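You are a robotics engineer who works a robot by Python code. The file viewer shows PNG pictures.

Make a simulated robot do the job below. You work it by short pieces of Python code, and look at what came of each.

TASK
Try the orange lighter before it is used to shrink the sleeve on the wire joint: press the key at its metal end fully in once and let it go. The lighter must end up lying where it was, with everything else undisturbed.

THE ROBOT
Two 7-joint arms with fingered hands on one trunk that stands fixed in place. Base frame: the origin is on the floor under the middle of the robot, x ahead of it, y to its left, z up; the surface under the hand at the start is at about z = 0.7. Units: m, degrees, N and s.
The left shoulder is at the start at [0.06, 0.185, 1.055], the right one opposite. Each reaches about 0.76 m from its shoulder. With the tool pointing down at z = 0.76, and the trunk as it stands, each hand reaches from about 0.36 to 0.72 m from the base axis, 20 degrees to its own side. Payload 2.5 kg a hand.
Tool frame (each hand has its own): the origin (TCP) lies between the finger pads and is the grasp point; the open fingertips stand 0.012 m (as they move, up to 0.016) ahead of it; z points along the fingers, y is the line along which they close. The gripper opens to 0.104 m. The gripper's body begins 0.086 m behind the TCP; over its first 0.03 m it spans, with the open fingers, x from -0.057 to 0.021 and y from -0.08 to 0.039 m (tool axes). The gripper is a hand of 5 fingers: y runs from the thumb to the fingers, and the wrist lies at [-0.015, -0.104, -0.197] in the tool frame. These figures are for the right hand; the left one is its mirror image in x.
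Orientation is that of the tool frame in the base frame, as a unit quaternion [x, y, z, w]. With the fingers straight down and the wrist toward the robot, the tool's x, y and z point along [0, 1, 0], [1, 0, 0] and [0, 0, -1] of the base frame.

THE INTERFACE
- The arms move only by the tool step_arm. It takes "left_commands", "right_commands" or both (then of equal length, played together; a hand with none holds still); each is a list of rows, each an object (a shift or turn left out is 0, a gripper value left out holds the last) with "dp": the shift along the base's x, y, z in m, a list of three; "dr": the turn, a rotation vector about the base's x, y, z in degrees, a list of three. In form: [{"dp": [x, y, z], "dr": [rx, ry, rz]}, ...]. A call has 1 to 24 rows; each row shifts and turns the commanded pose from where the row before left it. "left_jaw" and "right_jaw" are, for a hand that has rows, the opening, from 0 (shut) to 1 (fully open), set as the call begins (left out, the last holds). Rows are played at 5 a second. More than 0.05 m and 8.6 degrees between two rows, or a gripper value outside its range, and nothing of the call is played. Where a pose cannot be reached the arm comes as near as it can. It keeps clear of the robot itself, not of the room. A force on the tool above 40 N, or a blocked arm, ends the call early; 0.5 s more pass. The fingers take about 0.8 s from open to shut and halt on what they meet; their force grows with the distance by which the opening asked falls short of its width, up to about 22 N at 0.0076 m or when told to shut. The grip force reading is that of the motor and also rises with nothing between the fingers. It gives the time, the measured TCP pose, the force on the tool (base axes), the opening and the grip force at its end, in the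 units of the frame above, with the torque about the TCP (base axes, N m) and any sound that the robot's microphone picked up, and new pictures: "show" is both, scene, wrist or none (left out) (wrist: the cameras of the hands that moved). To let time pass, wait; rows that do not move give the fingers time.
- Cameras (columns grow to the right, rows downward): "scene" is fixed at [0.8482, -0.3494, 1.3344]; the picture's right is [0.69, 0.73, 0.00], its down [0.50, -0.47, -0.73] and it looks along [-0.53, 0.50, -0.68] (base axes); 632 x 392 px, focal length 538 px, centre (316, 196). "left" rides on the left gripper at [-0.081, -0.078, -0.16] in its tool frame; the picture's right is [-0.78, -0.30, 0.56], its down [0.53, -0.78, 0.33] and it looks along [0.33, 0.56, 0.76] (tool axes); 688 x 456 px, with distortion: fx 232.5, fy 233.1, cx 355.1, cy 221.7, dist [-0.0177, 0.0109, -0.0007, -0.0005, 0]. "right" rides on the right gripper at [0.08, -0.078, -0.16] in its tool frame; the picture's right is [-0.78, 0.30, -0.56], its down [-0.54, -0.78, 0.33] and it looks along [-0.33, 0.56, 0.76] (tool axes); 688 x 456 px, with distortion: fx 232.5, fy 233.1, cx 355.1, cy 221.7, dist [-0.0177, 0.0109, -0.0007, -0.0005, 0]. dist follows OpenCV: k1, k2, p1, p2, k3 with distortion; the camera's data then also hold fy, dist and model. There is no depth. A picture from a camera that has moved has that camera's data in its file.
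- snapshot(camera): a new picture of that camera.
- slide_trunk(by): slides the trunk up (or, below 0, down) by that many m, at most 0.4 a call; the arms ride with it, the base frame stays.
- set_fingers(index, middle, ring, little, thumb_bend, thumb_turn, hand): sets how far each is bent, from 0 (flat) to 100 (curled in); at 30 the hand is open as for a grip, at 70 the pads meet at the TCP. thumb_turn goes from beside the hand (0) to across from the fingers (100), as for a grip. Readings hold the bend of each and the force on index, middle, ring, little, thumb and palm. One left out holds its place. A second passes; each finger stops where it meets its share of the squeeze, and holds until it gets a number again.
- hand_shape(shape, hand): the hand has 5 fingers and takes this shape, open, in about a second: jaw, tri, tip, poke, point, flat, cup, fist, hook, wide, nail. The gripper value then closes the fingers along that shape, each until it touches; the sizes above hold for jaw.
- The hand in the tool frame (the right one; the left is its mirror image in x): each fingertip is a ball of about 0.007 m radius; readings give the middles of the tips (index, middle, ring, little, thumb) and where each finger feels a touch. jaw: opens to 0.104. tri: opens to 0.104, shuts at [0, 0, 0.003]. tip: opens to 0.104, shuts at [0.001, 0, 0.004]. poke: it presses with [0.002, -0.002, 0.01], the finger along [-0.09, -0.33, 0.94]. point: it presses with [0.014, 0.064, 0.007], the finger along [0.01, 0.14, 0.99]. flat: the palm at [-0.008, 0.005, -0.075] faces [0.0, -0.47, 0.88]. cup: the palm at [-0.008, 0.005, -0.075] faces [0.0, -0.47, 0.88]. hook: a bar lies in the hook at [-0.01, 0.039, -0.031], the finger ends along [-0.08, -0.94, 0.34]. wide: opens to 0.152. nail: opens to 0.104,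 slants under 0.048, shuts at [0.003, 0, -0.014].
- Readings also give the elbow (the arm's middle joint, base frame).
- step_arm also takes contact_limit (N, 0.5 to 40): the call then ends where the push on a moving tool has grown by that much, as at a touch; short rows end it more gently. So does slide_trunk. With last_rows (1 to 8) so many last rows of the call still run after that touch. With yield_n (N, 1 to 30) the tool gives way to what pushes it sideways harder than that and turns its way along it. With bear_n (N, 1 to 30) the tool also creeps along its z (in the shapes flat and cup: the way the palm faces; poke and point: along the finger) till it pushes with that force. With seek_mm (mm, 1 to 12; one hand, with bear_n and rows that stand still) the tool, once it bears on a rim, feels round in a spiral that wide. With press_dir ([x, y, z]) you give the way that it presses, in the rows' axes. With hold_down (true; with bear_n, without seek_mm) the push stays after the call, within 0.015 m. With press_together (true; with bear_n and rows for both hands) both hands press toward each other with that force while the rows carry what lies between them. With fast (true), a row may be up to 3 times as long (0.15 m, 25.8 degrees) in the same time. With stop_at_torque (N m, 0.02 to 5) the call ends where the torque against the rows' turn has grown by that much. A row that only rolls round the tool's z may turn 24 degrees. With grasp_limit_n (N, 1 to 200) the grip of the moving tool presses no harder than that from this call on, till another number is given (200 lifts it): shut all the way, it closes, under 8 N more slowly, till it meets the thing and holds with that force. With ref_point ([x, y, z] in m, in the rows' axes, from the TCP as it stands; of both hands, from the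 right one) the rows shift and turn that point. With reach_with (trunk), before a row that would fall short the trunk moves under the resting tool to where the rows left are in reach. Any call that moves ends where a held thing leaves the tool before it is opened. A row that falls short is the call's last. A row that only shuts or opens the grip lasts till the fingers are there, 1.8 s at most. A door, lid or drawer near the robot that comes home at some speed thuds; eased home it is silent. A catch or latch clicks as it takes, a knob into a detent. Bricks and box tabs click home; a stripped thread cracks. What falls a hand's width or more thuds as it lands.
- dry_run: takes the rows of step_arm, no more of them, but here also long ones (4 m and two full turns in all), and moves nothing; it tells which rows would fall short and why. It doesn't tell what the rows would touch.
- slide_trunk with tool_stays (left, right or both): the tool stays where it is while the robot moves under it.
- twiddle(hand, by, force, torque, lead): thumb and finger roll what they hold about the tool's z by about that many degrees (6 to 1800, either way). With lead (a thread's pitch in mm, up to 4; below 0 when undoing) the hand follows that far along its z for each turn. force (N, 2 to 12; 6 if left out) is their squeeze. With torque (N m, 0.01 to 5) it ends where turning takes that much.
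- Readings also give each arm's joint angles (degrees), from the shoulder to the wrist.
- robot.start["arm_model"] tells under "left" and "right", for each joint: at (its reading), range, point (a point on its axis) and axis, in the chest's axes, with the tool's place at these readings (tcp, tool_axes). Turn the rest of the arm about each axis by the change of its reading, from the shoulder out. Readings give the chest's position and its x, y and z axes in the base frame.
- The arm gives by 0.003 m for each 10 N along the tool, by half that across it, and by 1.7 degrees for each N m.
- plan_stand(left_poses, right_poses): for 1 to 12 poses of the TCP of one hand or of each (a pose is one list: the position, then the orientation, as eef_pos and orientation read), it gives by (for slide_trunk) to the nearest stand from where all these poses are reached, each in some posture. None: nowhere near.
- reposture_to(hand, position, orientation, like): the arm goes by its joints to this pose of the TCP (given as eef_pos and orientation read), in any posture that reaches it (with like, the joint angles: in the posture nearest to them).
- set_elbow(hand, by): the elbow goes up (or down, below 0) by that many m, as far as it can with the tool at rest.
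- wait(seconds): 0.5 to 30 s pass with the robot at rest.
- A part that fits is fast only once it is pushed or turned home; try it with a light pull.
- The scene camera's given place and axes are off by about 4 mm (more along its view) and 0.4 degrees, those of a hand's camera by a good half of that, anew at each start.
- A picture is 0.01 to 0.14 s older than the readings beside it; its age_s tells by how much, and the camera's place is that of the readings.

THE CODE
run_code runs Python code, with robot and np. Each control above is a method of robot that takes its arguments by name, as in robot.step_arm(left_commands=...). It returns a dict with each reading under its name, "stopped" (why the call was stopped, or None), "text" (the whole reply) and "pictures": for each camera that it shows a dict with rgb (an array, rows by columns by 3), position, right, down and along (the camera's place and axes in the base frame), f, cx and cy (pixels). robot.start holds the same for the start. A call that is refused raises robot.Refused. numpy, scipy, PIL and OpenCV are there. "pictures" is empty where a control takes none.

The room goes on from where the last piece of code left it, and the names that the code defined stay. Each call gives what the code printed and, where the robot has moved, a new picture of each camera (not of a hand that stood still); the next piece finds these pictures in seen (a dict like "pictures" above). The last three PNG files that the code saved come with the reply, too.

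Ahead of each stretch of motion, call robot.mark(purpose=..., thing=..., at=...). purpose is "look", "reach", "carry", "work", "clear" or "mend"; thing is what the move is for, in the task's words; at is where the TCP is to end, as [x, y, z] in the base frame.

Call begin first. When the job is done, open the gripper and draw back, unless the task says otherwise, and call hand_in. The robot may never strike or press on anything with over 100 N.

Request:
begin()

```text
The code runs in /workdir/runs/start0.
time: 0.0
left_eef_pos: [0.4529, 0.1886, 0.9543]
left_orientation: [0.707, 0.707, 0.0, 0.0]
left_ft_force: [0.7, -0.3, 0.0]
left_wrist_torque: [0.01, 0.0, -0.01]
left_width: 0.1038
left_grip_force: 0.1
left_shape: jaw
left_bend: [30.0, 30.0, 30.0, 30.0, 30.0, 97.0]
left_finger forces: [0.0, 0.1, 0.0, 0.1, 0.1, 0.1]
left_fingertips: [[-0.0055, 0.0577, 0.0028], [0.0104, 0.0589, 0.0037], [0.0275, 0.0599, 0.0], [0.0434, 0.0567, -0.0185], [-0.0001, -0.0589, 0.0015]]
left_joint angles: [71.7, 52.4, -45.4, 118.8, 61.4, -100.7, 50.9]
left_elbow: [0.2333, 0.3912, 1.0131]
right_eef_pos: [0.4751, -0.2376, 0.918]
right_orientation: [0.707, 0.707, 0.0, 0.0]
right_ft_force: [0.9, 0.6, -0.9]
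right_wrist_torque: [0.04, 0.0, 0.01]
right_width: 0.1033
right_grip_force: 0.0
right_shape: jaw
right_bend: [30.0, 30.0, 30.0, 30.0, 30.0, 97.0]
right_finger forces: [0.0, 0.0, 0.0, 0.0, 0.0, 0.1]
right_fingertips: [[0.0061, 0.0578, 0.0032], [-0.0115, 0.0586, 0.0039], [-0.0283, 0.0587, 0.0006], [-0.043, 0.0569, -0.0181], [0.0001, -0.0589, 0.0026]]
right_joint angles: [66.3, 61.6, -47.5, 113.7, -118.3, 87.2, -137.5]
right_elbow: [0.199, -0.4157, 1.0128]
trunk travel left (down, up): [-0.45, 0.49]
chest position: [0.0002, 0.0003, 1.0543]
chest axes: [[1.0, 0.0002, 0.0], [-0.0002, 1.0, 0.0], [0.0, 0.0, 1.0]]
at 0 s; pictures: scene, right, left
```

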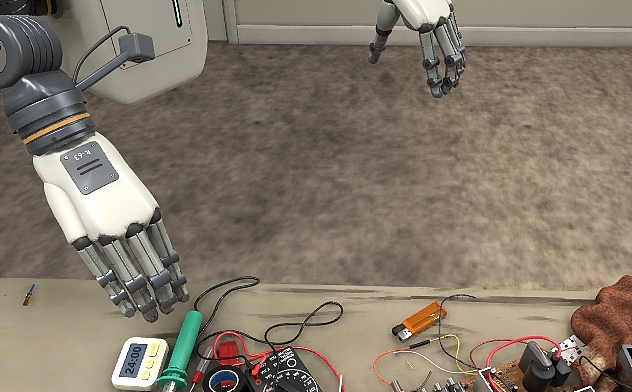

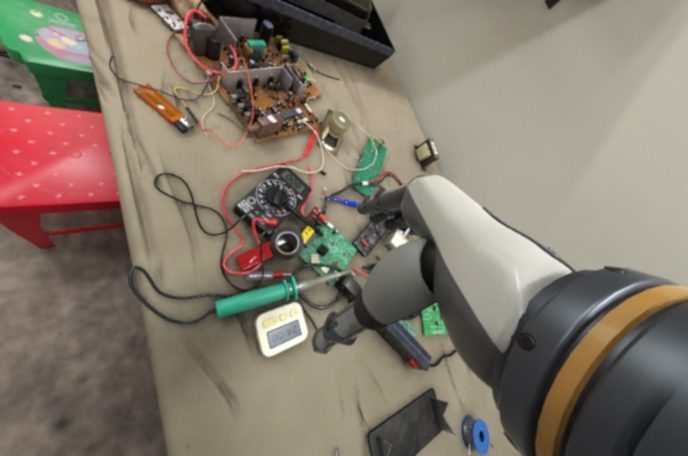

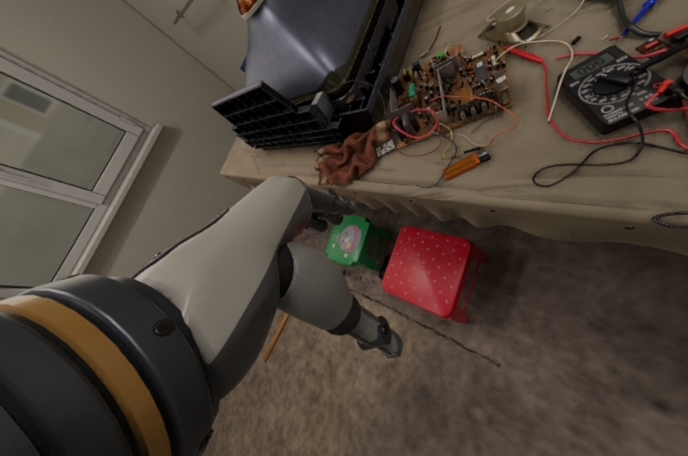

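```python
from PIL import Image
import cv2, json
S=robot.start
print(S.keys())
for k,p in S['pictures'].items():
    print(k,{a:(b if a!='rgb' else b.shape) for a,b in p.items()})
def crop(p,box,s,name):
    im=Image.fromarray(p['rgb']).crop(box); im=im.resize((im.width*s,im.height*s),Image.BICUBIC); im.save(name)
P=S['pictures']
crop(P['scene'],(360,280,500,392),8,'a.png')
crop(P['right'],(100,50,240,160),8,'b.png')
crop(P['left'],(410,110,530,210),8,'c.png')
print(S['arm_model'])
```

```text
dict_keys(['stopped', 'text', 'time', 'left_eef_pos', 'left_orientation', 'left_ft_force', 'left_wrist_torque', 'left_width', 'left_grip_force', 'left_shape', 'left_bend', 'left_finger forces', 'left_fingertips', 'left_joint angles', 'left_elbow', 'right_eef_pos', 'right_orientation', 'right_ft_force', 'right_wrist_torque', 'right_width', 'right_grip_force', 'right_shape', 'right_bend', 'right_finger forces', 'right_fingertips', 'right_joint angles', 'right_elbow', 'trunk travel left (down, up)', 'chest position', 'chest axes', 'pictures', 'arm_model'])
scene {'position': array([ 0.8482, -0.3494,  1.3344]), 'right': array([0.6868, 0.7269, 0.    ]), 'down': array([ 0.4965, -0.4691, -0.7304]), 'along': array([-0.5309,  0.5016, -0.683 ]), 'f': 538.5, 'cx': 316.0, 'cy': 196.0, 'age_s': 0.043, 'rgb': (392, 632, 3)}
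right {'position': array([ 0.3967, -0.1588,  1.0778]), 'right': array([ 0.2972, -0.7761,  0.5561]), 'down': array([-0.7772, -0.535 , -0.3314]), 'along': array([ 0.5547, -0.3336, -0.7622]), 'f': 232.5, 'cx': 355.1, 'cy': 221.7, 'fy': 233.1, 'dist': array([-0.0177,  0.0109, -0.0007, -0.0005,  0.    ]), 'model': 'radial', 'age_s': 0.045, 'rgb': (456, 688, 3)}
left {'position': array([0.3748, 0.1057, 1.112 ]), 'right': array([-0.2964, -0.776 , -0.5567]), 'down': array([-0.7765,  0.5351, -0.3326]), 'along': array([ 0.556 ,  0.3337, -0.7612]), 'f': 232.5, 'cx': 355.1, 'cy': 221.7, 'fy': 233.1, 'dist': array([-0.0177,  0.0109, -0.0007, -0.0005,  0.    ]), 'model': 'radial', 'age_s': 0.036, 'rgb': (456, 688, 3)}
{'left': {'at': [71.71, 52.42, -45.42, 118.8, 61.39, -100.67, 50.9], 'range': [[-66.0, 170.0], [-23.0, 147.0], [-147.0, 147.0], [2.0, 144.0], [-164.0, 164.0], [-115.0, 115.0], [-172.0, 172.0]], 'point': [[0.06, 0.1262, 0.0], [0.06, 0.185, 0.0], [0.1069, 0.2492, -0.0155], [0.2315, 0.3903, -0.0419], [0.2808, 0.3365, 0.0028], [0.3487, 0.2017, 0.0949], [0.3818, 0.2018, 0.051]], 'axis': [[0.0, -1.0, 0.0], [0.3139, 0.0, 0.9495], [-0.5791, -0.7925, 0.1914], [0.3045, -0.428, -0.8509], [-0.3838, 0.7625, -0.5209], [-0.6195, -0.6309, -0.4671], [-0.6018, -0.0002, 0.7986]], 'slides': [False, False, False, False, False, False, False], 'tcp': [0.4532, 0.1868, -0.1023], 'tool_axes': [[-0.0004, 1.0, 0.0], [1.0, 0.0004, 0.0], [0.0, 0.0, -1.0]]}, 'right': {'at': [66.26, 61.65, -47.47, 113.7, -118.3, 87.18, -137.55], 'range': [[-66.0, 170.0], [-23.0, 147.0], [-147.0, 147.0], [2.0, 144.0], [-164.0, 164.0], [-115.0, 115.0], [-172.0, 172.0]], 'point': [[0.06, -0.1262, 0.0], [0.06, -0.185, 0.0], [0.0952, -0.2563, -0.0155], [0.1947, -0.4156, -0.0445], [0.261, -0.3728, -0.0115], [0.3703, -0.2536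, 0.06], [0.4034, -0.2536, 0.0161]], 'axis': [[0.0, -1.0, 0.0], [-0.4027, 0.0, -0.9153], [0.4347, -0.88, -0.1912], [-0.2478, -0.321, 0.9141], [0.6181, 0.6742, 0.4043], [-0.5394, 0.7378, -0.4058], [0.6016, 0.0004, -0.7988]], 'slides': [False, False, False, False, False, False, False], 'tcp': [0.4747, -0.2385, -0.1373], 'tool_axes': [[-0.0003, 1.0, 0.0003], [1.0, 0.0003, -0.0003], [-0.0003, 0.0003, -1.0]]}}
at 0 s; pictures: a.png, b.png, c.png
```

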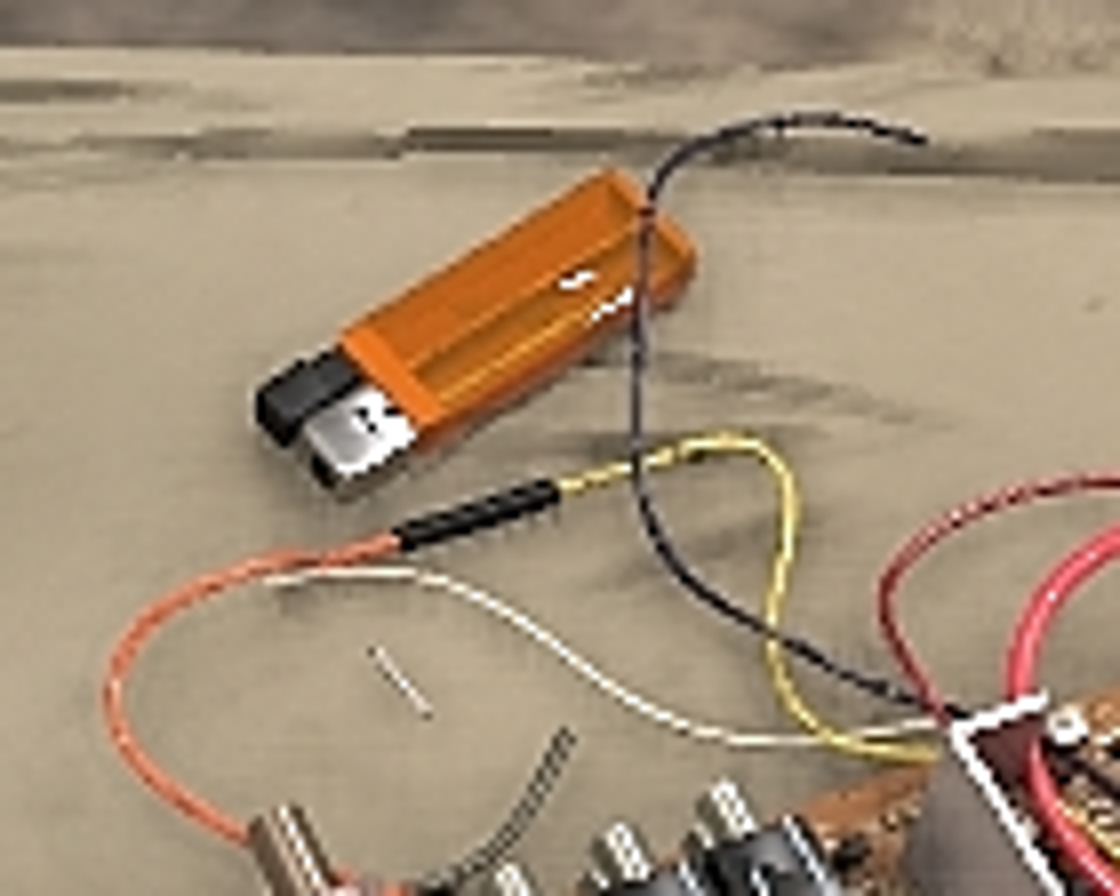

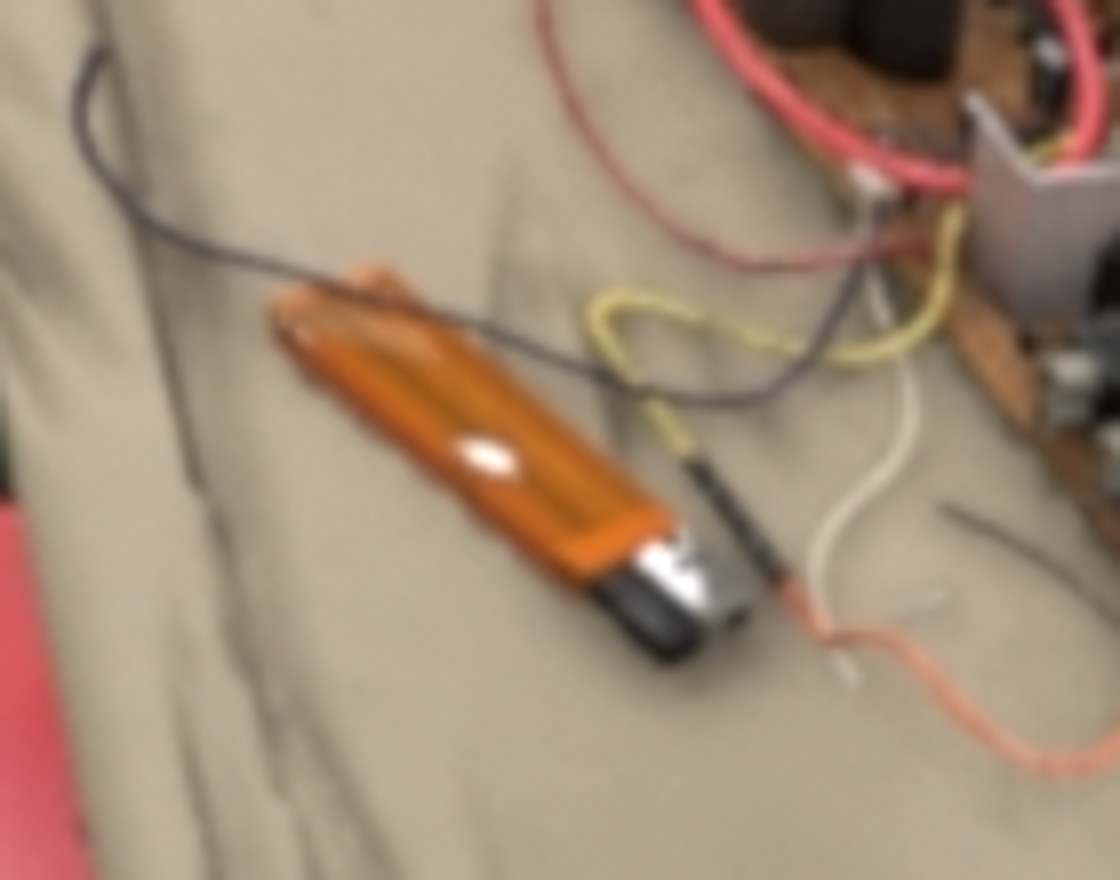

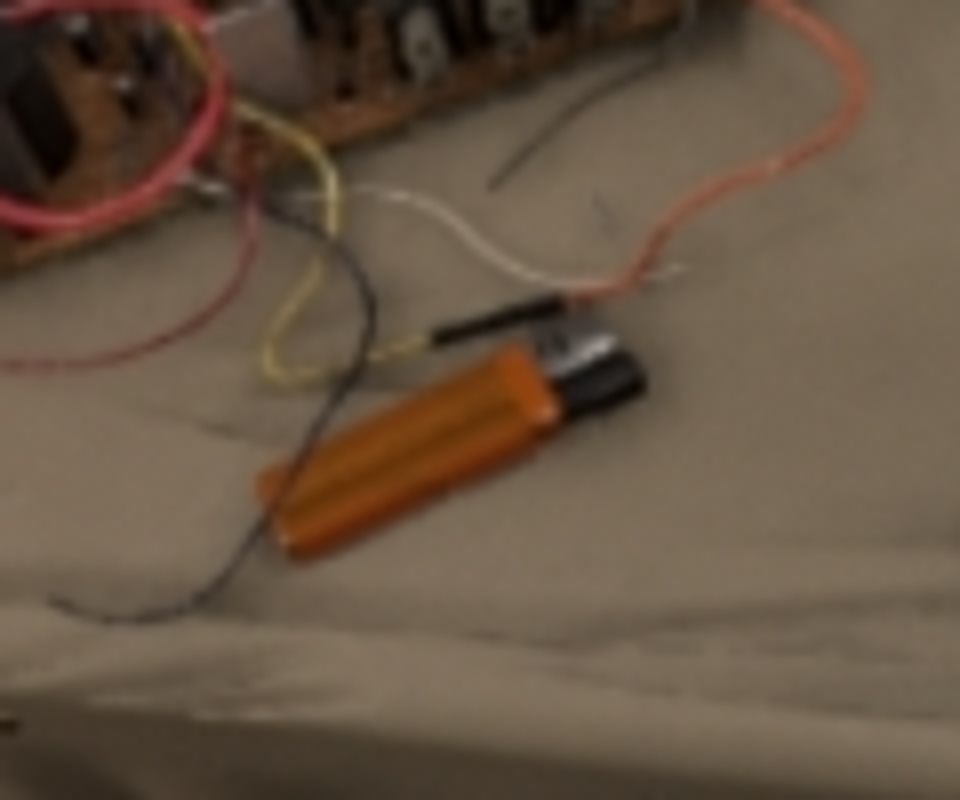

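```python
def ray(p,u,v):
    if 'dist' in p:
        K=np.array([[p['f'],0,p['cx']],[0,p['fy'],p['cy']],[0,0,1]])
        x,y=cv2.undistortPoints(np.array([[[u,v]]],float),K,np.array(p['dist']))[0,0]
    else:
        x,y=(u-p['cx'])/p['f'],(v-p['cy'])/p['f']
    d=x*np.array(p['right'])+y*np.array(p['down'])+np.array(p['along'])
    return np.array(p['position']),d/np.linalg.norm(d)
def proj(p,X):
    X=np.atleast_2d(X)-p['position']
    c=np.stack([X@p['right'],X@p['down'],X@p['along']],1)
    if 'dist' in p:
        K=np.array([[p['f'],0,p['cx']],[0,p['fy'],p['cy']],[0,0,1]])
        return cv2.projectPoints(c,np.zeros(3),np.zeros(3),K,np.array(p['dist']))[0][:,0]
    return c[:,:2]/c[:,2:]*p['f']+[p['cx'],p['cy']]
def tri(rays):
    A=np.zeros((3,3));b=np.zeros(3)
    for o,d in rays:
        M=np.eye(3)-np.outer(d,d);A+=M;b+=M@o
    X=np.linalg.solve(A,b)
    return X,[round(float(np.linalg.norm(np.cross(X-o,d))),4) for o,d in rays]
def onz(r,z):
    o,d=r;return o+d*(z-o[2])/d[2]
off={'scene':(360,280),'right':(100,50),'left':(410,110)}
def R0(k,u,v): return ray(P[k],off[k][0]+u/8-.5,off[k][1]+v/8-.5)
pts={
'sleeve_y':dict(scene=(558,490),right=(692,460),left=(432,340)),
'sleeve_o':dict(scene=(398,541),right=(782,580),left=(566,301)),
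'wire_end':dict(scene=(925,140),right=(103,45),left=(50,600)),
'white_end':dict(scene=(265,582),right=(855,685),left=(685,267)),
'grey_end':dict(scene=(570,733),right=(942,510),left=(490,188)),
'rear_keyside_top':dict(scene=(610,172),right=(280,310),left=(288,540)),
'rear_far_top':dict(scene=(695,245),right=(380,268),left=(258,480)),
'front_keyside_top':dict(scene=(342,335),right=(580,570),left=(555,408)),
'front_far_top':dict(scene=(425,425),right=(672,515),left=(520,345)),
'key_end_top':dict(scene=(270,408),right=(685,640),left=(640,370)),
'yellow_bend':dict(scene=(760,445),right=(597,310),left=(270,370)),
}
for n,d in pts.items():
    X,e=tri([R0(k,*uv) for k,uv in d.items()]);print(n,X.round(4),e)
    X,e=tri([R0(k,*uv) for k,uv in d.items() if k!='scene']);print('     hands',X.round(4),e)
```

```text
sleeve_y [0.6646 0.0251 0.7053] [0.0042, 0.0009, 0.0045]
     hands [0.6588 0.0228 0.7111] [0.001, 0.001]
sleeve_o [ 0.6524 -0.001   0.7053] [0.0038, 0.0009, 0.0044]
     hands [ 0.6468 -0.0029  0.7113] [0.0012, 0.0012]
wire_end [0.6662 0.1301 0.7041] [0.0034, 0.0005, 0.0038]
     hands [0.6623 0.1272 0.7075] [0.0016, 0.0016]
white_end [ 0.6421 -0.0227  0.7047] [0.0041, 0.0008, 0.0042]
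     hands [ 0.6368 -0.0243  0.7102] [0.0009, 0.0009]
grey_end [ 0.693  -0.0075  0.7032] [0.0041, 0.0005, 0.0037]
     hands [ 0.6883 -0.0094  0.7071] [0.0007, 0.0007]
rear_keyside_top [0.6347 0.0771 0.7132] [0.0039, 0.0003, 0.0036]
     hands [0.6312 0.0745 0.7163] [0.001, 0.001]
rear_far_top [0.654  0.0747 0.7137] [0.0043, 0.0001, 0.0043]
     hands [0.6495 0.0719 0.7176] [0.0013, 0.0013]
front_keyside_top [0.6237 0.0175 0.7139] [0.0039, 0.0009, 0.0038]
     hands [0.6193 0.0154 0.7185] [0.0005, 0.0005]
front_far_top [0.6441 0.0144 0.7141] [0.0039, 0.0015, 0.0049]
     hands [0.6378 0.0123 0.721 ] [0.0016, 0.0016]
key_end_top [ 6.236e-01 -6.000e-04  7.109e-01] [0.0041, 0.0008, 0.0048]
     hands [ 0.6191 -0.0026  0.7155] [0.0021, 0.0021]
yellow_bend [0.6831 0.0563 0.7055] [0.0039, 0.0016, 0.0033]
     hands [0.6783 0.0538 0.7097] [0.0003, 0.0003]
at 0 s; pictures: none, as the robot has not moved
```

```python
from scipy.optimize import least_squares
from scipy.spatial.transform import Rotation as Rot
import copy
def adj(p,x):
    q=dict(p);R=Rot.from_rotvec(np.radians(x[3:6]))
    q['position']=np.array(p['position'])+x[:3]
    for a in('right','down','along'):q[a]=R.apply(p[a])
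    return q
names=['scene','right','left']
obs={n:{k:np.array([off[k][0]+uv[0]/8-.5,off[k][1]+uv[1]/8-.5]) for k,uv in d.items()} for n,d in pts.items()}
X0=np.array([tri([ray(P[k],*uv) for k,uv in d.items()])[0] for d in obs.values()])
sig={'scene':(0.004,0.4),'right':(0.0023,0.23),'left':(0.0023,0.23)}
def res(x):
    r=[];C={k:adj(P[k],x[6*i:6*i+6]) for i,k in enumerate(names)}
    X=x[18:].reshape(-1,3)
    for j,(n,d) in enumerate(obs.items()):
        s=0.4 if j<5 else 1.0
        for k,uv in d.items(): r+=list((proj(C[k],X[j])[0]-uv)/s)
    for i,k in enumerate(names): r+=list(x[6*i:6*i+3]/sig[k][0])+list(x[6*i+3:6*i+6]/sig[k][1])
    return np.array(r)
sol=least_squares(res,np.r_[np.zeros(18),X0.ravel()],x_scale=np.r_[np.tile([.001]*3+[.1]*3,3),np.full(X0.size,.001)])
print(sol.x[:18].reshape(3,6).round(4),sol.cost)
for n,X in zip(obs,sol.x[18:].reshape(-1,3)):print(n,X.round(4))
C={k:adj(P[k],sol.x[6*i:6*i+6]) for i,k in enumerate(names)}
def top(p,z,xr=(0.59,0.70),yr=(-0.04,0.14),s=5000,grid=True):
    xs=np.arange(xr[1],xr[0],-1/s);ys=np.arange(yr[1],yr[0],-1/s)
    XX,YY=np.meshgrid(xs,ys,indexing='ij')
    uv=proj(p,np.stack([XX.ravel(),YY.ravel(),np.full(XX.size,z)],1)).reshape(*XX.shape,2).astype(np.float32)
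    im=cv2.remap(p['rgb'],uv[...,0],uv[...,1],cv2.INTER_CUBIC)
    if grid:
      for x in np.arange(np.ceil(xr[0]*100)/100,xr[1],0.01):
        r=int(round((xr[1]-x)*s));cv2.line(im,(0,r),(12,r),(0,0,255),1);cv2.putText(im,'%.2f'%x,(14,r+4),0,0.4,(0,0,255),1)
        for y in np.arange(np.ceil(yr[0]*100)/100,yr[1],0.01):
            c=int(round((yr[1]-y)*s));cv2.circle(im,(c,r),1,(0,0,255),-1)
      for y in np.arange(np.ceil(yr[0]*100)/100,yr[1],0.01):
        c=int(round((yr[1]-y)*s));cv2.putText(im,'%.2f'%y,(c-14,12),0,0.4,(0,0,255),1)
    return im
for k in names: Image.fromarray(top(C[k],0.715)).save('top_%s.png'%k)
```

```text
[[-2.300e-03 -1.100e-03  2.000e-04 -1.826e-01  2.999e-01 -7.130e-02]
 [-9.000e-04 -9.000e-04  7.000e-04 -3.410e-02  9.000e-04  1.443e-01]
 [ 1.600e-03  1.200e-03 -7.000e-04  1.221e-01 -6.790e-02  1.260e-02]] 6.290395882180823
sleeve_y [0.6623 0.0248 0.7069]
sleeve_o [ 0.6502 -0.0014  0.7068]
wire_end [0.6636 0.1289 0.7062]
white_end [ 0.6399 -0.023   0.7062]
grey_end [ 0.6905 -0.0079  0.7048]
rear_keyside_top [0.6323 0.0761 0.7149]
rear_far_top [0.6516 0.074  0.7155]
front_keyside_top [0.6215 0.0171 0.7154]
front_far_top [0.6419 0.0142 0.7156]
key_end_top [ 0.6215 -0.0011  0.7126]
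yellow_bend [0.6805 0.0557 0.7069]
at 0 s; pictures: top_scene.png, top_right.png, top_left.png
```

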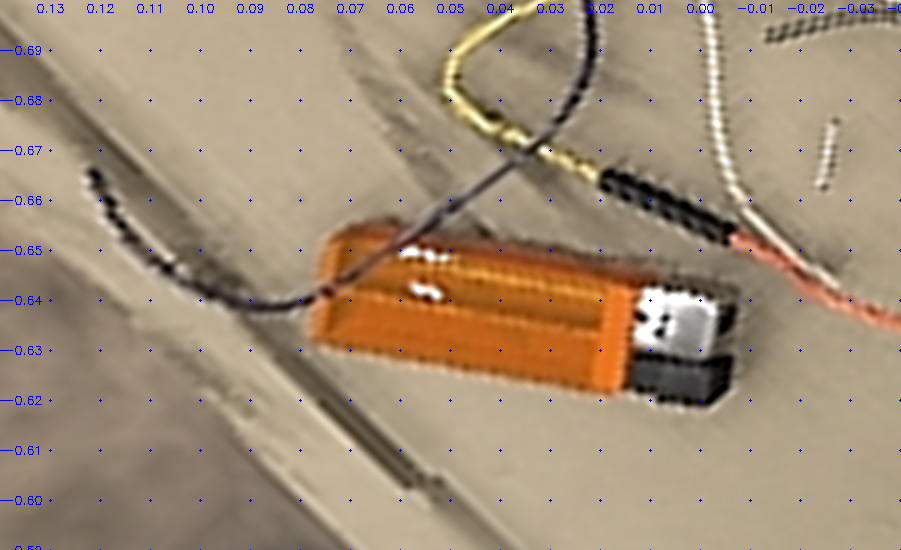

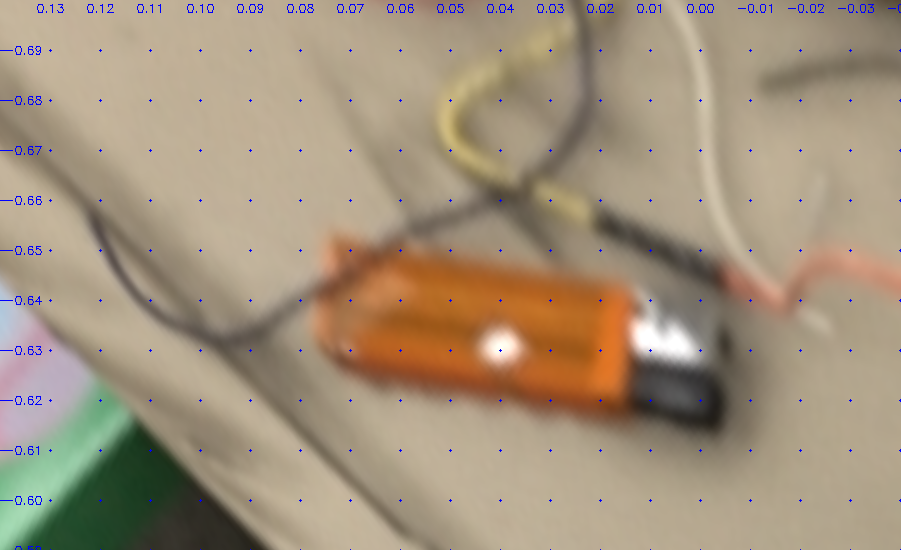

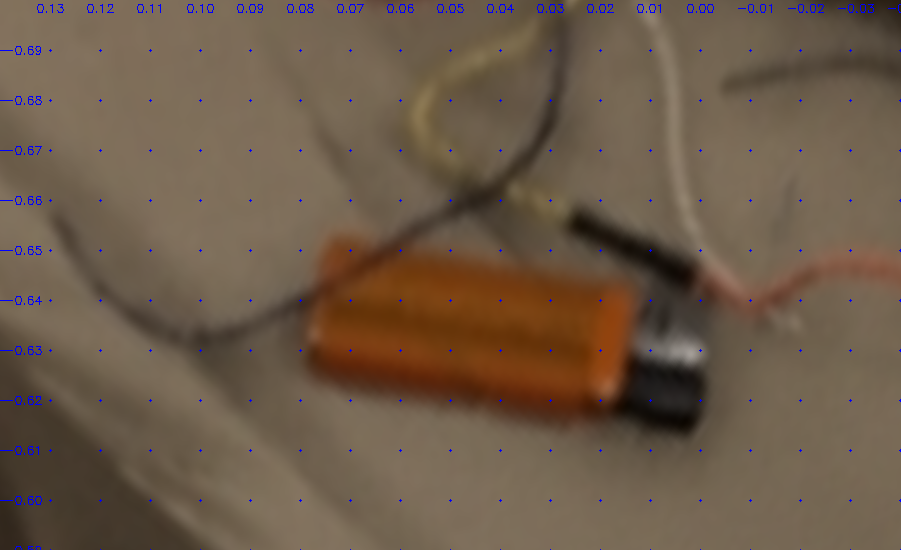

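```python
def Rtool(yaw,lean,sgn=1):
    a=np.array([np.sin(np.radians(yaw)),np.cos(np.radians(yaw)),0]);n=np.array([a[1],-a[0],0])
    z=-np.cos(np.radians(lean))*np.array([0,0,1.])+np.sin(np.radians(lean))*n
    y=sgn*a
    return Rot.from_matrix(np.stack([np.cross(y,z),y,z],1))
def rows_to(p0,q0,p1,R1,n):
    R0_=Rot.from_quat(q0);rv=np.degrees((R1*R0_.inv()).as_rotvec())
    return [{'dp':list((np.array(p1)-p0)/n),'dr':list(rv/n)} for i in range(n)]
for hand,sg in(('right',1),('left',-1)):
  for lean in(20,30,40):
    R1=Rtool(9,lean,sg)
    rows=rows_to(np.array(S[hand+'_eef_pos']),S[hand+'_orientation'],[0.627,0.038,0.716],R1,16)
    r=robot.dry_run(**{hand+'_commands':rows})
    print(hand,lean,r['text'])
    print('   ',robot.plan_stand(**{hand+'_poses':[[0.627,0.038,0.716]+list(R1.as_quat())]})['text'])
```

```text
right 20 right hand would fall short: row 11, 12, 13, 14, 15, 16 (row 11: joint 7 at its end (1 is at the shoulder); short by 0.018 m and 4.0 degrees; the last pose is in reach with the trunk moved by -0.05 m; with reach_with the robot looks for a place from which the rows are in reach)
right fingertips at the last pose, as now bent (base frame): [[0.631, 0.095, 0.711], [0.647, 0.093, 0.716], [0.662, 0.091, 0.726], [0.669, 0.088, 0.749], [0.618, -0.022, 0.714]]
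    by: None
right 30 right hand would fall short: row 14, 15, 16 (row 14: joint 3, 7 at its end (1 is at the shoulder); short by 0.012 m and 3.0 degrees; another posture of the arm reaches the last pose; with reach_with the robot looks for a place from which the rows are in reach)
right fingertips at the last pose, as now bent (base frame): [[0.632, 0.095, 0.71], [0.647, 0.093, 0.718], [0.66, 0.091, 0.73], [0.663, 0.089, 0.754], [0.618, -0.022, 0.714]]
    by: -0.1
right 40 every row is in reach
right fingertips at the last pose, as now bent (base frame): [[0.633, 0.094, 0.71], [0.647, 0.093, 0.72], [0.657, 0.092, 0.734], [0.656, 0.09, 0.758], [0.619, -0.022, 0.715]]
    by: -0.2
left 20 left hand would fall short: row 16 (row 16: the arm is stretched; short by 0.019 m and 5.0 degrees; the last pose is in reach with the trunk moved by -0.15 m; with reach_with the robot looks for a place from which the rows are in reach)
left fingertips at the last pose, as now bent (base frame): [[0.614, -0.02, 0.709], [0.63, -0.024, 0.714], [0.644, -0.027, 0.724], [0.652, -0.025, 0.747], [0.637, 0.095, 0.712]]
    by: None
left 30 every row is in reach
left fingertips at the last pose, as now bent (base frame): [[0.615, -0.02, 0.709], [0.63, -0.024, 0.716], [0.642, -0.027, 0.728], [0.646, -0.024, 0.752], [0.638, 0.095, 0.712]]
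    by: -0.1
left 40 every row is in reach
left fingertips at the last pose, as now bent (base frame): [[0.616, -0.02, 0.708], [0.629, -0.024, 0.718], [0.639, -0.026, 0.732], [0.639, -0.023, 0.756], [0.638, 0.094, 0.713]]
    by: -0.2
at 0 s; pictures: scene
```

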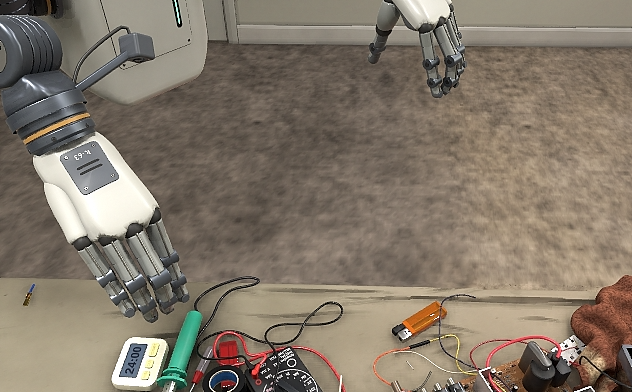

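```python
robot.mark(purpose='reach',thing='orange lighter',at=[0.625,0.038,0.716])
r=robot.hand_shape(shape='tip',hand='right')
print(r['text'])
for yaw,lean in((6,40),(12,36),(12,40),(12,44),(16,40)):
  for z in (0.75,0.712):
    rows=rows_to(np.array(r['right_eef_pos']),r['right_orientation'],[0.627,0.038,z],Rtool(yaw,lean),16)
    print(yaw,lean,z,robot.dry_run(right_commands=rows)['text'])
```

```text
time: 0.9
left_eef_pos: [0.4529, 0.1885, 0.9542]
left_orientation: [0.707, 0.707, 0.0, 0.0]
left_ft_force: [0.9, 0.3, -0.1]
left_wrist_torque: [0.01, 0.01, 0.02]
left_width: 0.1038
left_grip_force: 0.0
left_shape: jaw
left_bend: [30.0, 30.0, 30.0, 30.0, 30.0, 97.0]
left_finger forces: [0.1, 0.0, 0.0, 0.2, 0.1, 0.0]
left_fingertips: [[-0.0055, 0.0577, 0.0028], [0.0104, 0.0589, 0.0037], [0.0275, 0.0599, 0.0], [0.0434, 0.0567, -0.0185], [-0.0001, -0.0589, 0.0015]]
left_joint angles: [71.7, 52.4, -45.4, 118.8, 61.4, -100.7, 50.9]
left_elbow: [0.2333, 0.3912, 1.0131]
right_eef_pos: [0.475, -0.2378, 0.918]
right_orientation: [0.707, 0.707, 0.0, 0.0]
right_ft_force: [-0.3, 0.8, 0.3]
right_wrist_torque: [-0.01, -0.01, 0.02]
right_width: 0.103
right_grip_force: 0.2
right_shape: tip
right_bend: [31.0, 90.0, 93.0, 92.0, 30.0, 97.0]
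right_finger forces: [0.1, 0.1, 0.0, 0.0, 0.1, 0.0]
right_fingertips: [[0.0009, 0.0584, 0.0025], [-0.0088, -0.0029, -0.0428], [-0.0246, -0.0082, -0.052], [-0.0371, -0.0079, -0.0558], [0.0001, -0.0589, 0.0026]]
right_joint angles: [66.3, 61.7, -47.5, 113.7, -118.3, 87.2, -137.5]
right_elbow: [0.199, -0.4157, 1.0128]
trunk travel left (down, up): [-0.45, 0.49]
chest position: [0.0002, 0.0003, 1.0543]
chest axes: [[1.0, 0.0, 0.0], [0.0, 1.0, 0.0], [0.0, 0.0, 1.0]]
6 40 0.75 every row is in reach
right fingertips at the last pose, as now bent (base frame): [[0.634, 0.094, 0.747], [0.606, 0.036, 0.788], [0.612, 0.031, 0.806], [0.618, 0.03, 0.816], [0.622, -0.022, 0.748]]
6 40 0.712 every row is in reach
right fingertips at the last pose, as now bent (base frame): [[0.634, 0.094, 0.708], [0.606, 0.036, 0.75], [0.612, 0.031, 0.767], [0.618, 0.03, 0.778], [0.622, -0.022, 0.71]]
12 36 0.75 every row is in reach
right fingertips at the last pose, as now bent (base frame): [[0.64, 0.093, 0.747], [0.608, 0.038, 0.79], [0.615, 0.032, 0.807], [0.622, 0.029, 0.817], [0.616, -0.021, 0.748]]
12 36 0.712 every row is in reach
right fingertips at the last pose, as now bent (base frame): [[0.64, 0.093, 0.708], [0.608, 0.038, 0.751], [0.615, 0.032, 0.768], [0.622, 0.029, 0.778], [0.616, -0.021, 0.71]]
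12 40 0.75 every row is in reach
right fingertips at the last pose, as now bent (base frame): [[0.64, 0.093, 0.747], [0.606, 0.038, 0.788], [0.611, 0.033, 0.806], [0.617, 0.03, 0.816], [0.616, -0.021, 0.748]]
12 40 0.712 every row is in reach
right fingertips at the last pose, as now bent (base frame): [[0.64, 0.093, 0.708], [0.606, 0.038, 0.75], [0.611, 0.033, 0.767], [0.617, 0.03, 0.778], [0.616, -0.021, 0.71]]
12 44 0.75 every row is in reach
right fingertips at the last pose, as now bent (base frame): [[0.64, 0.093, 0.747], [0.603, 0.039, 0.787], [0.608, 0.034, 0.805], [0.613, 0.031, 0.816], [0.616, -0.021, 0.748]]
12 44 0.712 every row is in reach
right fingertips at the last pose, as now bent (base frame): [[0.64, 0.093, 0.709], [0.603, 0.039, 0.749], [0.608, 0.034, 0.766], [0.613, 0.031, 0.777], [0.616, -0.021, 0.71]]
16 40 0.75 every row is in reach
right fingertips at the last pose, as now bent (base frame): [[0.644, 0.092, 0.747], [0.606, 0.04, 0.788], [0.611, 0.034, 0.806], [0.617, 0.031, 0.816], [0.612, -0.02, 0.748]]
16 40 0.712 every row is in reach
right fingertips at the last pose, as now bent (base frame): [[0.644, 0.092, 0.708], [0.606, 0.04, 0.75], [0.611, 0.034, 0.767], [0.617, 0.031, 0.778], [0.612, -0.02, 0.71]]
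at 1 s; pictures: scene
```

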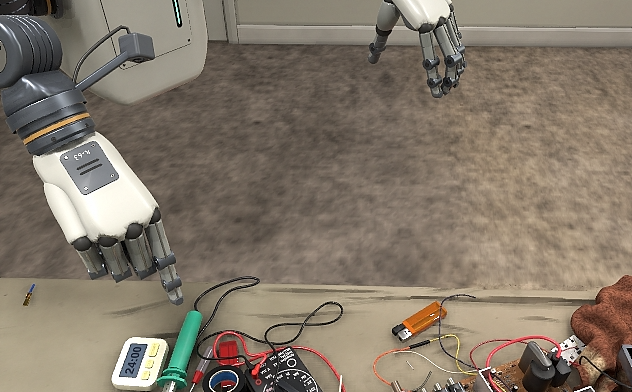

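```python
def eased(p0,q0,p1,R1,n,k=0.6):
    t=np.linspace(0,1,n+1);s=(1-k)*t+k*(3*t**2-2*t**3);ds=np.diff(s)
    rv=np.degrees((R1*Rot.from_quat(q0).inv()).as_rotvec())
    return [{'dp':[float(v) for v in (np.array(p1)-p0)*d],'dr':[float(v) for v in rv*d]} for d in ds]
tip_scene0=seen['scene'];r_tip0=r
hover=np.array([0.616,0.040,0.743])
rows=eased(np.array(r['right_eef_pos']),r['right_orientation'],hover,Rtool(9.5,40),16)
print(max(np.linalg.norm(x['dr']) for x in rows),robot.dry_run(right_commands=rows)['text'])
r=robot.step_arm(right_commands=rows,right_jaw=0.9,show='both')
print(r['text'])
H=r['pictures'];rH=r
```

```text
7.152697690207544 every row is in reach
right fingertips at the last pose, as now bent (base frame): [[0.626, 0.096, 0.74], [0.595, 0.04, 0.781], [0.6, 0.035, 0.798], [0.607, 0.033, 0.809], [0.607, -0.019, 0.741]]
time: 4.5
left_eef_pos: [0.4529, 0.1886, 0.9543]
left_orientation: [0.707, 0.707, 0.0, 0.0]
left_ft_force: [0.2, 0.0, 0.6]
left_wrist_torque: [0.0, -0.01, 0.01]
left_width: 0.1038
left_grip_force: 0.1
left_shape: jaw
left_bend: [30.0, 30.0, 30.0, 30.0, 30.0, 97.0]
left_finger forces: [0.0, 0.1, 0.0, 0.1, 0.0, 0.0]
left_fingertips: [[-0.0055, 0.0577, 0.0028], [0.0104, 0.0589, 0.0037], [0.0275, 0.0599, 0.0], [0.0434, 0.0567, -0.0185], [-0.0001, -0.0589, 0.0015]]
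left_joint angles: [71.7, 52.4, -45.4, 118.8, 61.4, -100.7, 50.9]
left_elbow: [0.2333, 0.3912, 1.0131]
right_eef_pos: [0.6147, 0.0367, 0.7424]
right_orientation: [0.079, 0.937, -0.027, 0.339]
right_ft_force: [-0.3, 0.2, 0.3]
right_wrist_torque: [0.01, -0.02, 0.0]
right_width: 0.0941
right_grip_force: 0.0
right_shape: tip
right_bend: [33.0, 93.0, 95.0, 96.0, 35.0, 98.0]
right_finger forces: [0.1, 0.1, 0.0, 0.1, 0.0, 0.0]
right_fingertips: [[0.0002, 0.0546, 0.0036], [-0.0091, -0.0039, -0.0474], [-0.0244, -0.0069, -0.0561], [-0.0373, -0.0081, -0.0619], [0.0, -0.0539, 0.0028]]
right_joint angles: [88.3, 8.8, -124.5, 64.0, -128.8, 11.0, -173.6]
right_elbow: [0.331, -0.2089, 1.0338]
right joints allow a turn about the tool's z of: [20.0, 0.0]
trunk travel left (down, up): [-0.45, 0.49]
chest position: [0.0002, 0.0003, 1.0545]
chest axes: [[1.0, 0.0, 0.0], [0.0, 1.0, -0.0001], [0.0, 0.0001, 1.0]]
at 4 s; pictures: scene, right
```

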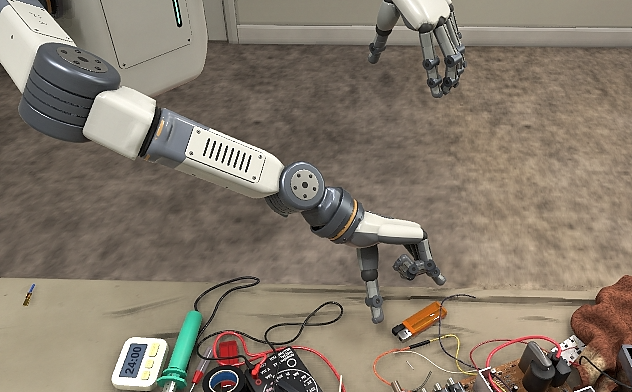

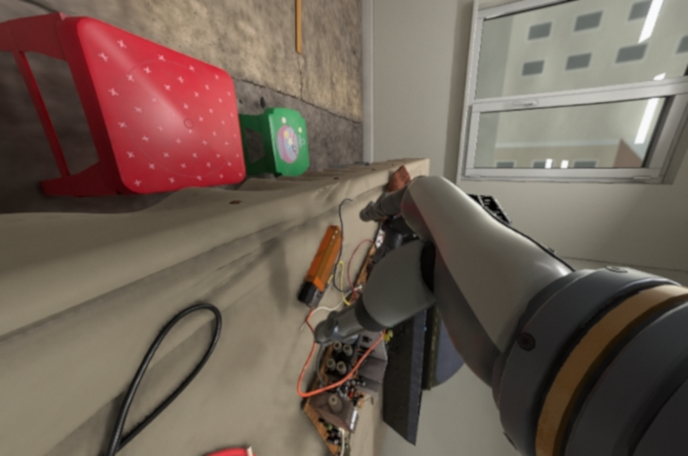

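```python
def tips(r,hand='right'):
    return np.array(r[hand+'_eef_pos'])+Rot.from_quat(r[hand+'_orientation']).apply(np.array(r[hand+'_fingertips']))
print(r['right_eef_pos'],r['right_orientation'],(Rot.from_quat(r['right_orientation'])*Rtool(9.5,40).inv()).as_rotvec(degrees=True))
T=tips(r);print(T.round(4))
def show(p,box,s,name,balls=(),dots=(),lines=(),gain=1.0,rot=0):
    im=cv2.resize(np.clip(p['rgb'][box[1]:box[3],box[0]:box[2]]*gain,0,255).astype(np.uint8),None,fx=s,fy=s,interpolation=cv2.INTER_CUBIC)
    f=lambda X:(proj(p,X)+.5-np.array(box[:2]))*s
    for X in balls:
        d=X-p['position'];e1=np.cross(d,[0,0,1.]);e1/=np.linalg.norm(e1);e2=np.cross(d,e1);e2/=np.linalg.norm(e2)
        a=np.linspace(0,2*np.pi,40)[:,None]
        cv2.polylines(im,[f(X+0.007*(np.cos(a)*e1+np.sin(a)*e2)).round().astype(np.int32)],True,(0,255,0),1)
    for X in dots: cv2.circle(im,tuple(int(v) for v in f(X)[0].round()),3,(0,255,255),-1)
    for L in lines: cv2.polylines(im,[f(np.array(L)).round().astype(np.int32)],False,(0,255,255),1)
    Image.fromarray(np.ascontiguousarray(np.rot90(im,rot))).save(name)
Xs=sol.x[18:].reshape(-1,3)
sc=adj(H['scene'],sol.x[:6])
show(sc,(355,255,485,365),8,'a.png',balls=[T[0],T[4]],dots=Xs)
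show(H['right'],(280,185,400,360),6,'b.png',balls=[T[0],T[4]],dots=Xs,gain=1.5)
L=robot.snapshot(camera='left')
Lp=L['pictures']['left']
show(adj(Lp,sol.x[12:18]),(410,110,530,210),8,'c.png',balls=[T[0],T[4]],dots=Xs,gain=1.6)
print({k:v for k,v in H['right'].items() if k!='rgb'})
```

```text
[0.6147, 0.0367, 0.7424] [0.079, 0.937, -0.027, 0.339] [ 0.20639185  0.20330365 -0.07683177]
[[ 0.6259  0.0902  0.7397]
 [ 0.591   0.0366  0.7846]
 [ 0.5966  0.0326  0.8011]
 [ 0.6025  0.0303  0.8138]
 [ 0.6075 -0.0167  0.7401]]
{'position': array([ 0.4397, -0.0137,  0.814 ]), 'right': array([0.2857, 0.2486, 0.9255]), 'down': array([ 0.4853, -0.8703,  0.084 ]), 'along': array([ 0.8263,  0.4252, -0.3693]), 'f': 232.5, 'cx': 355.1, 'cy': 221.7, 'fy': 233.1, 'dist': array([-0.0177,  0.0109, -0.0007, -0.0005,  0.    ]), 'model': 'radial', 'age_s': 0.028}
at 4 s; pictures: a.png, b.png, c.png
```

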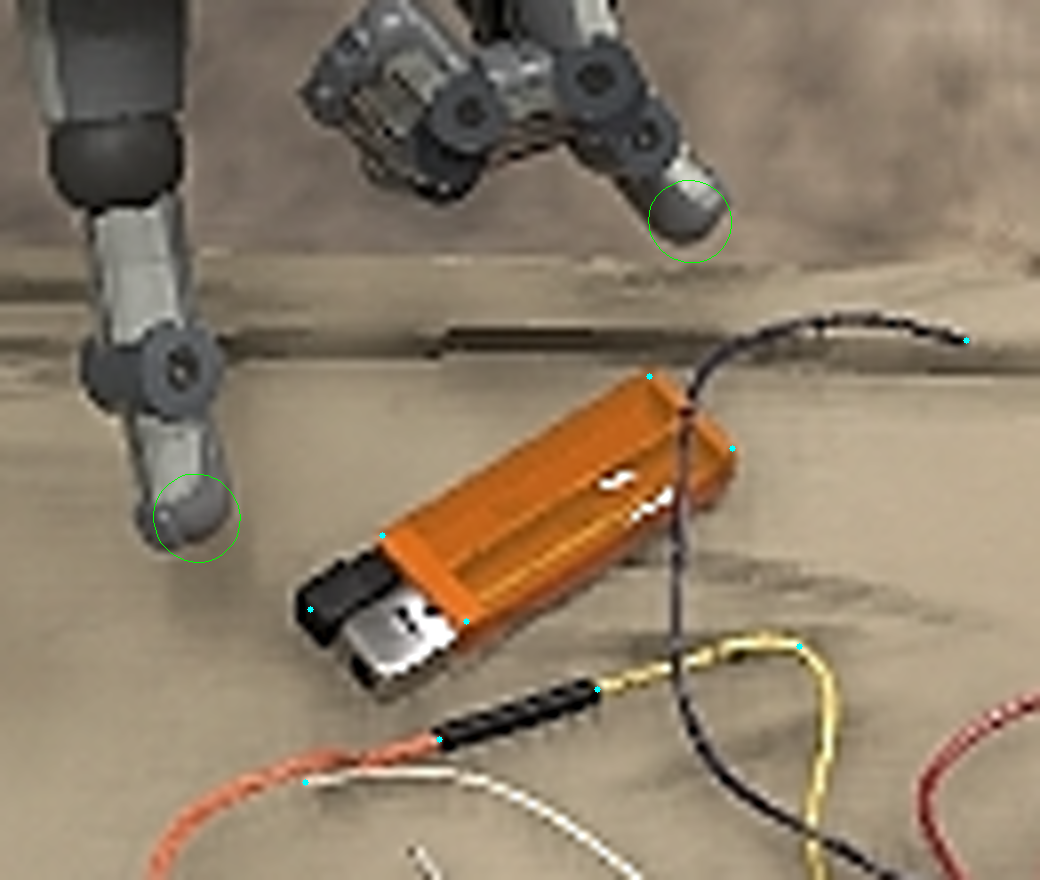

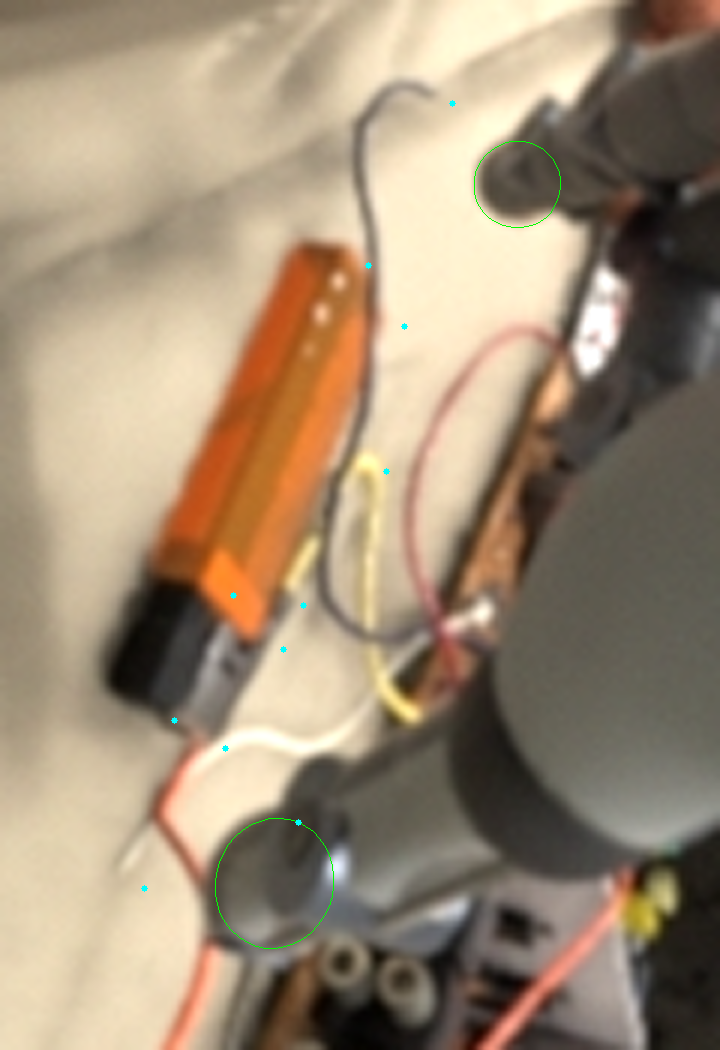

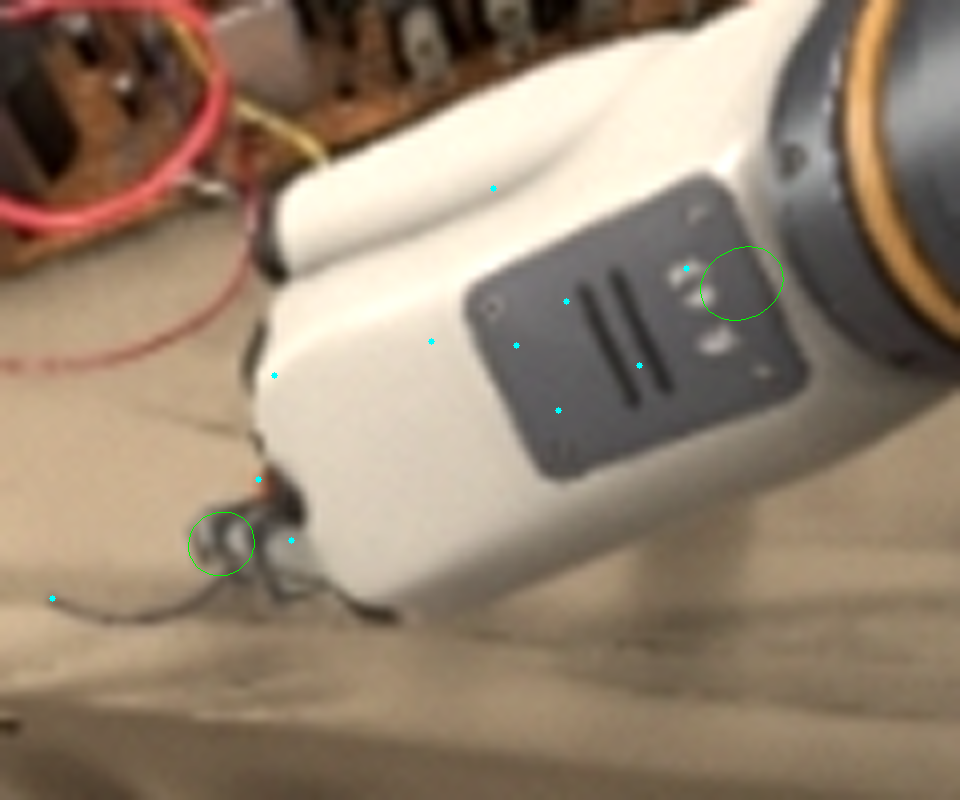

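```python
a=robot.snapshot(camera='right');HR=a['pictures']['right']
b=robot.snapshot(camera='scene');HS=b['pictures']['scene']
print(a['text'][:600]); print(HR['position'],HR['along'])
show(HR,(290,215,360,320),10,'b.png',gain=1.7)
show(HS,(385,295,455,350),15,'a.png',gain=1.0)
show(HR,(290,270,335,315),20,'c.png',gain=2.6)
```

```text
taken
[ 0.4397 -0.0137  0.814 ] [ 0.8263  0.4252 -0.3693]
at 4 s; pictures: b.png, a.png, c.png
```

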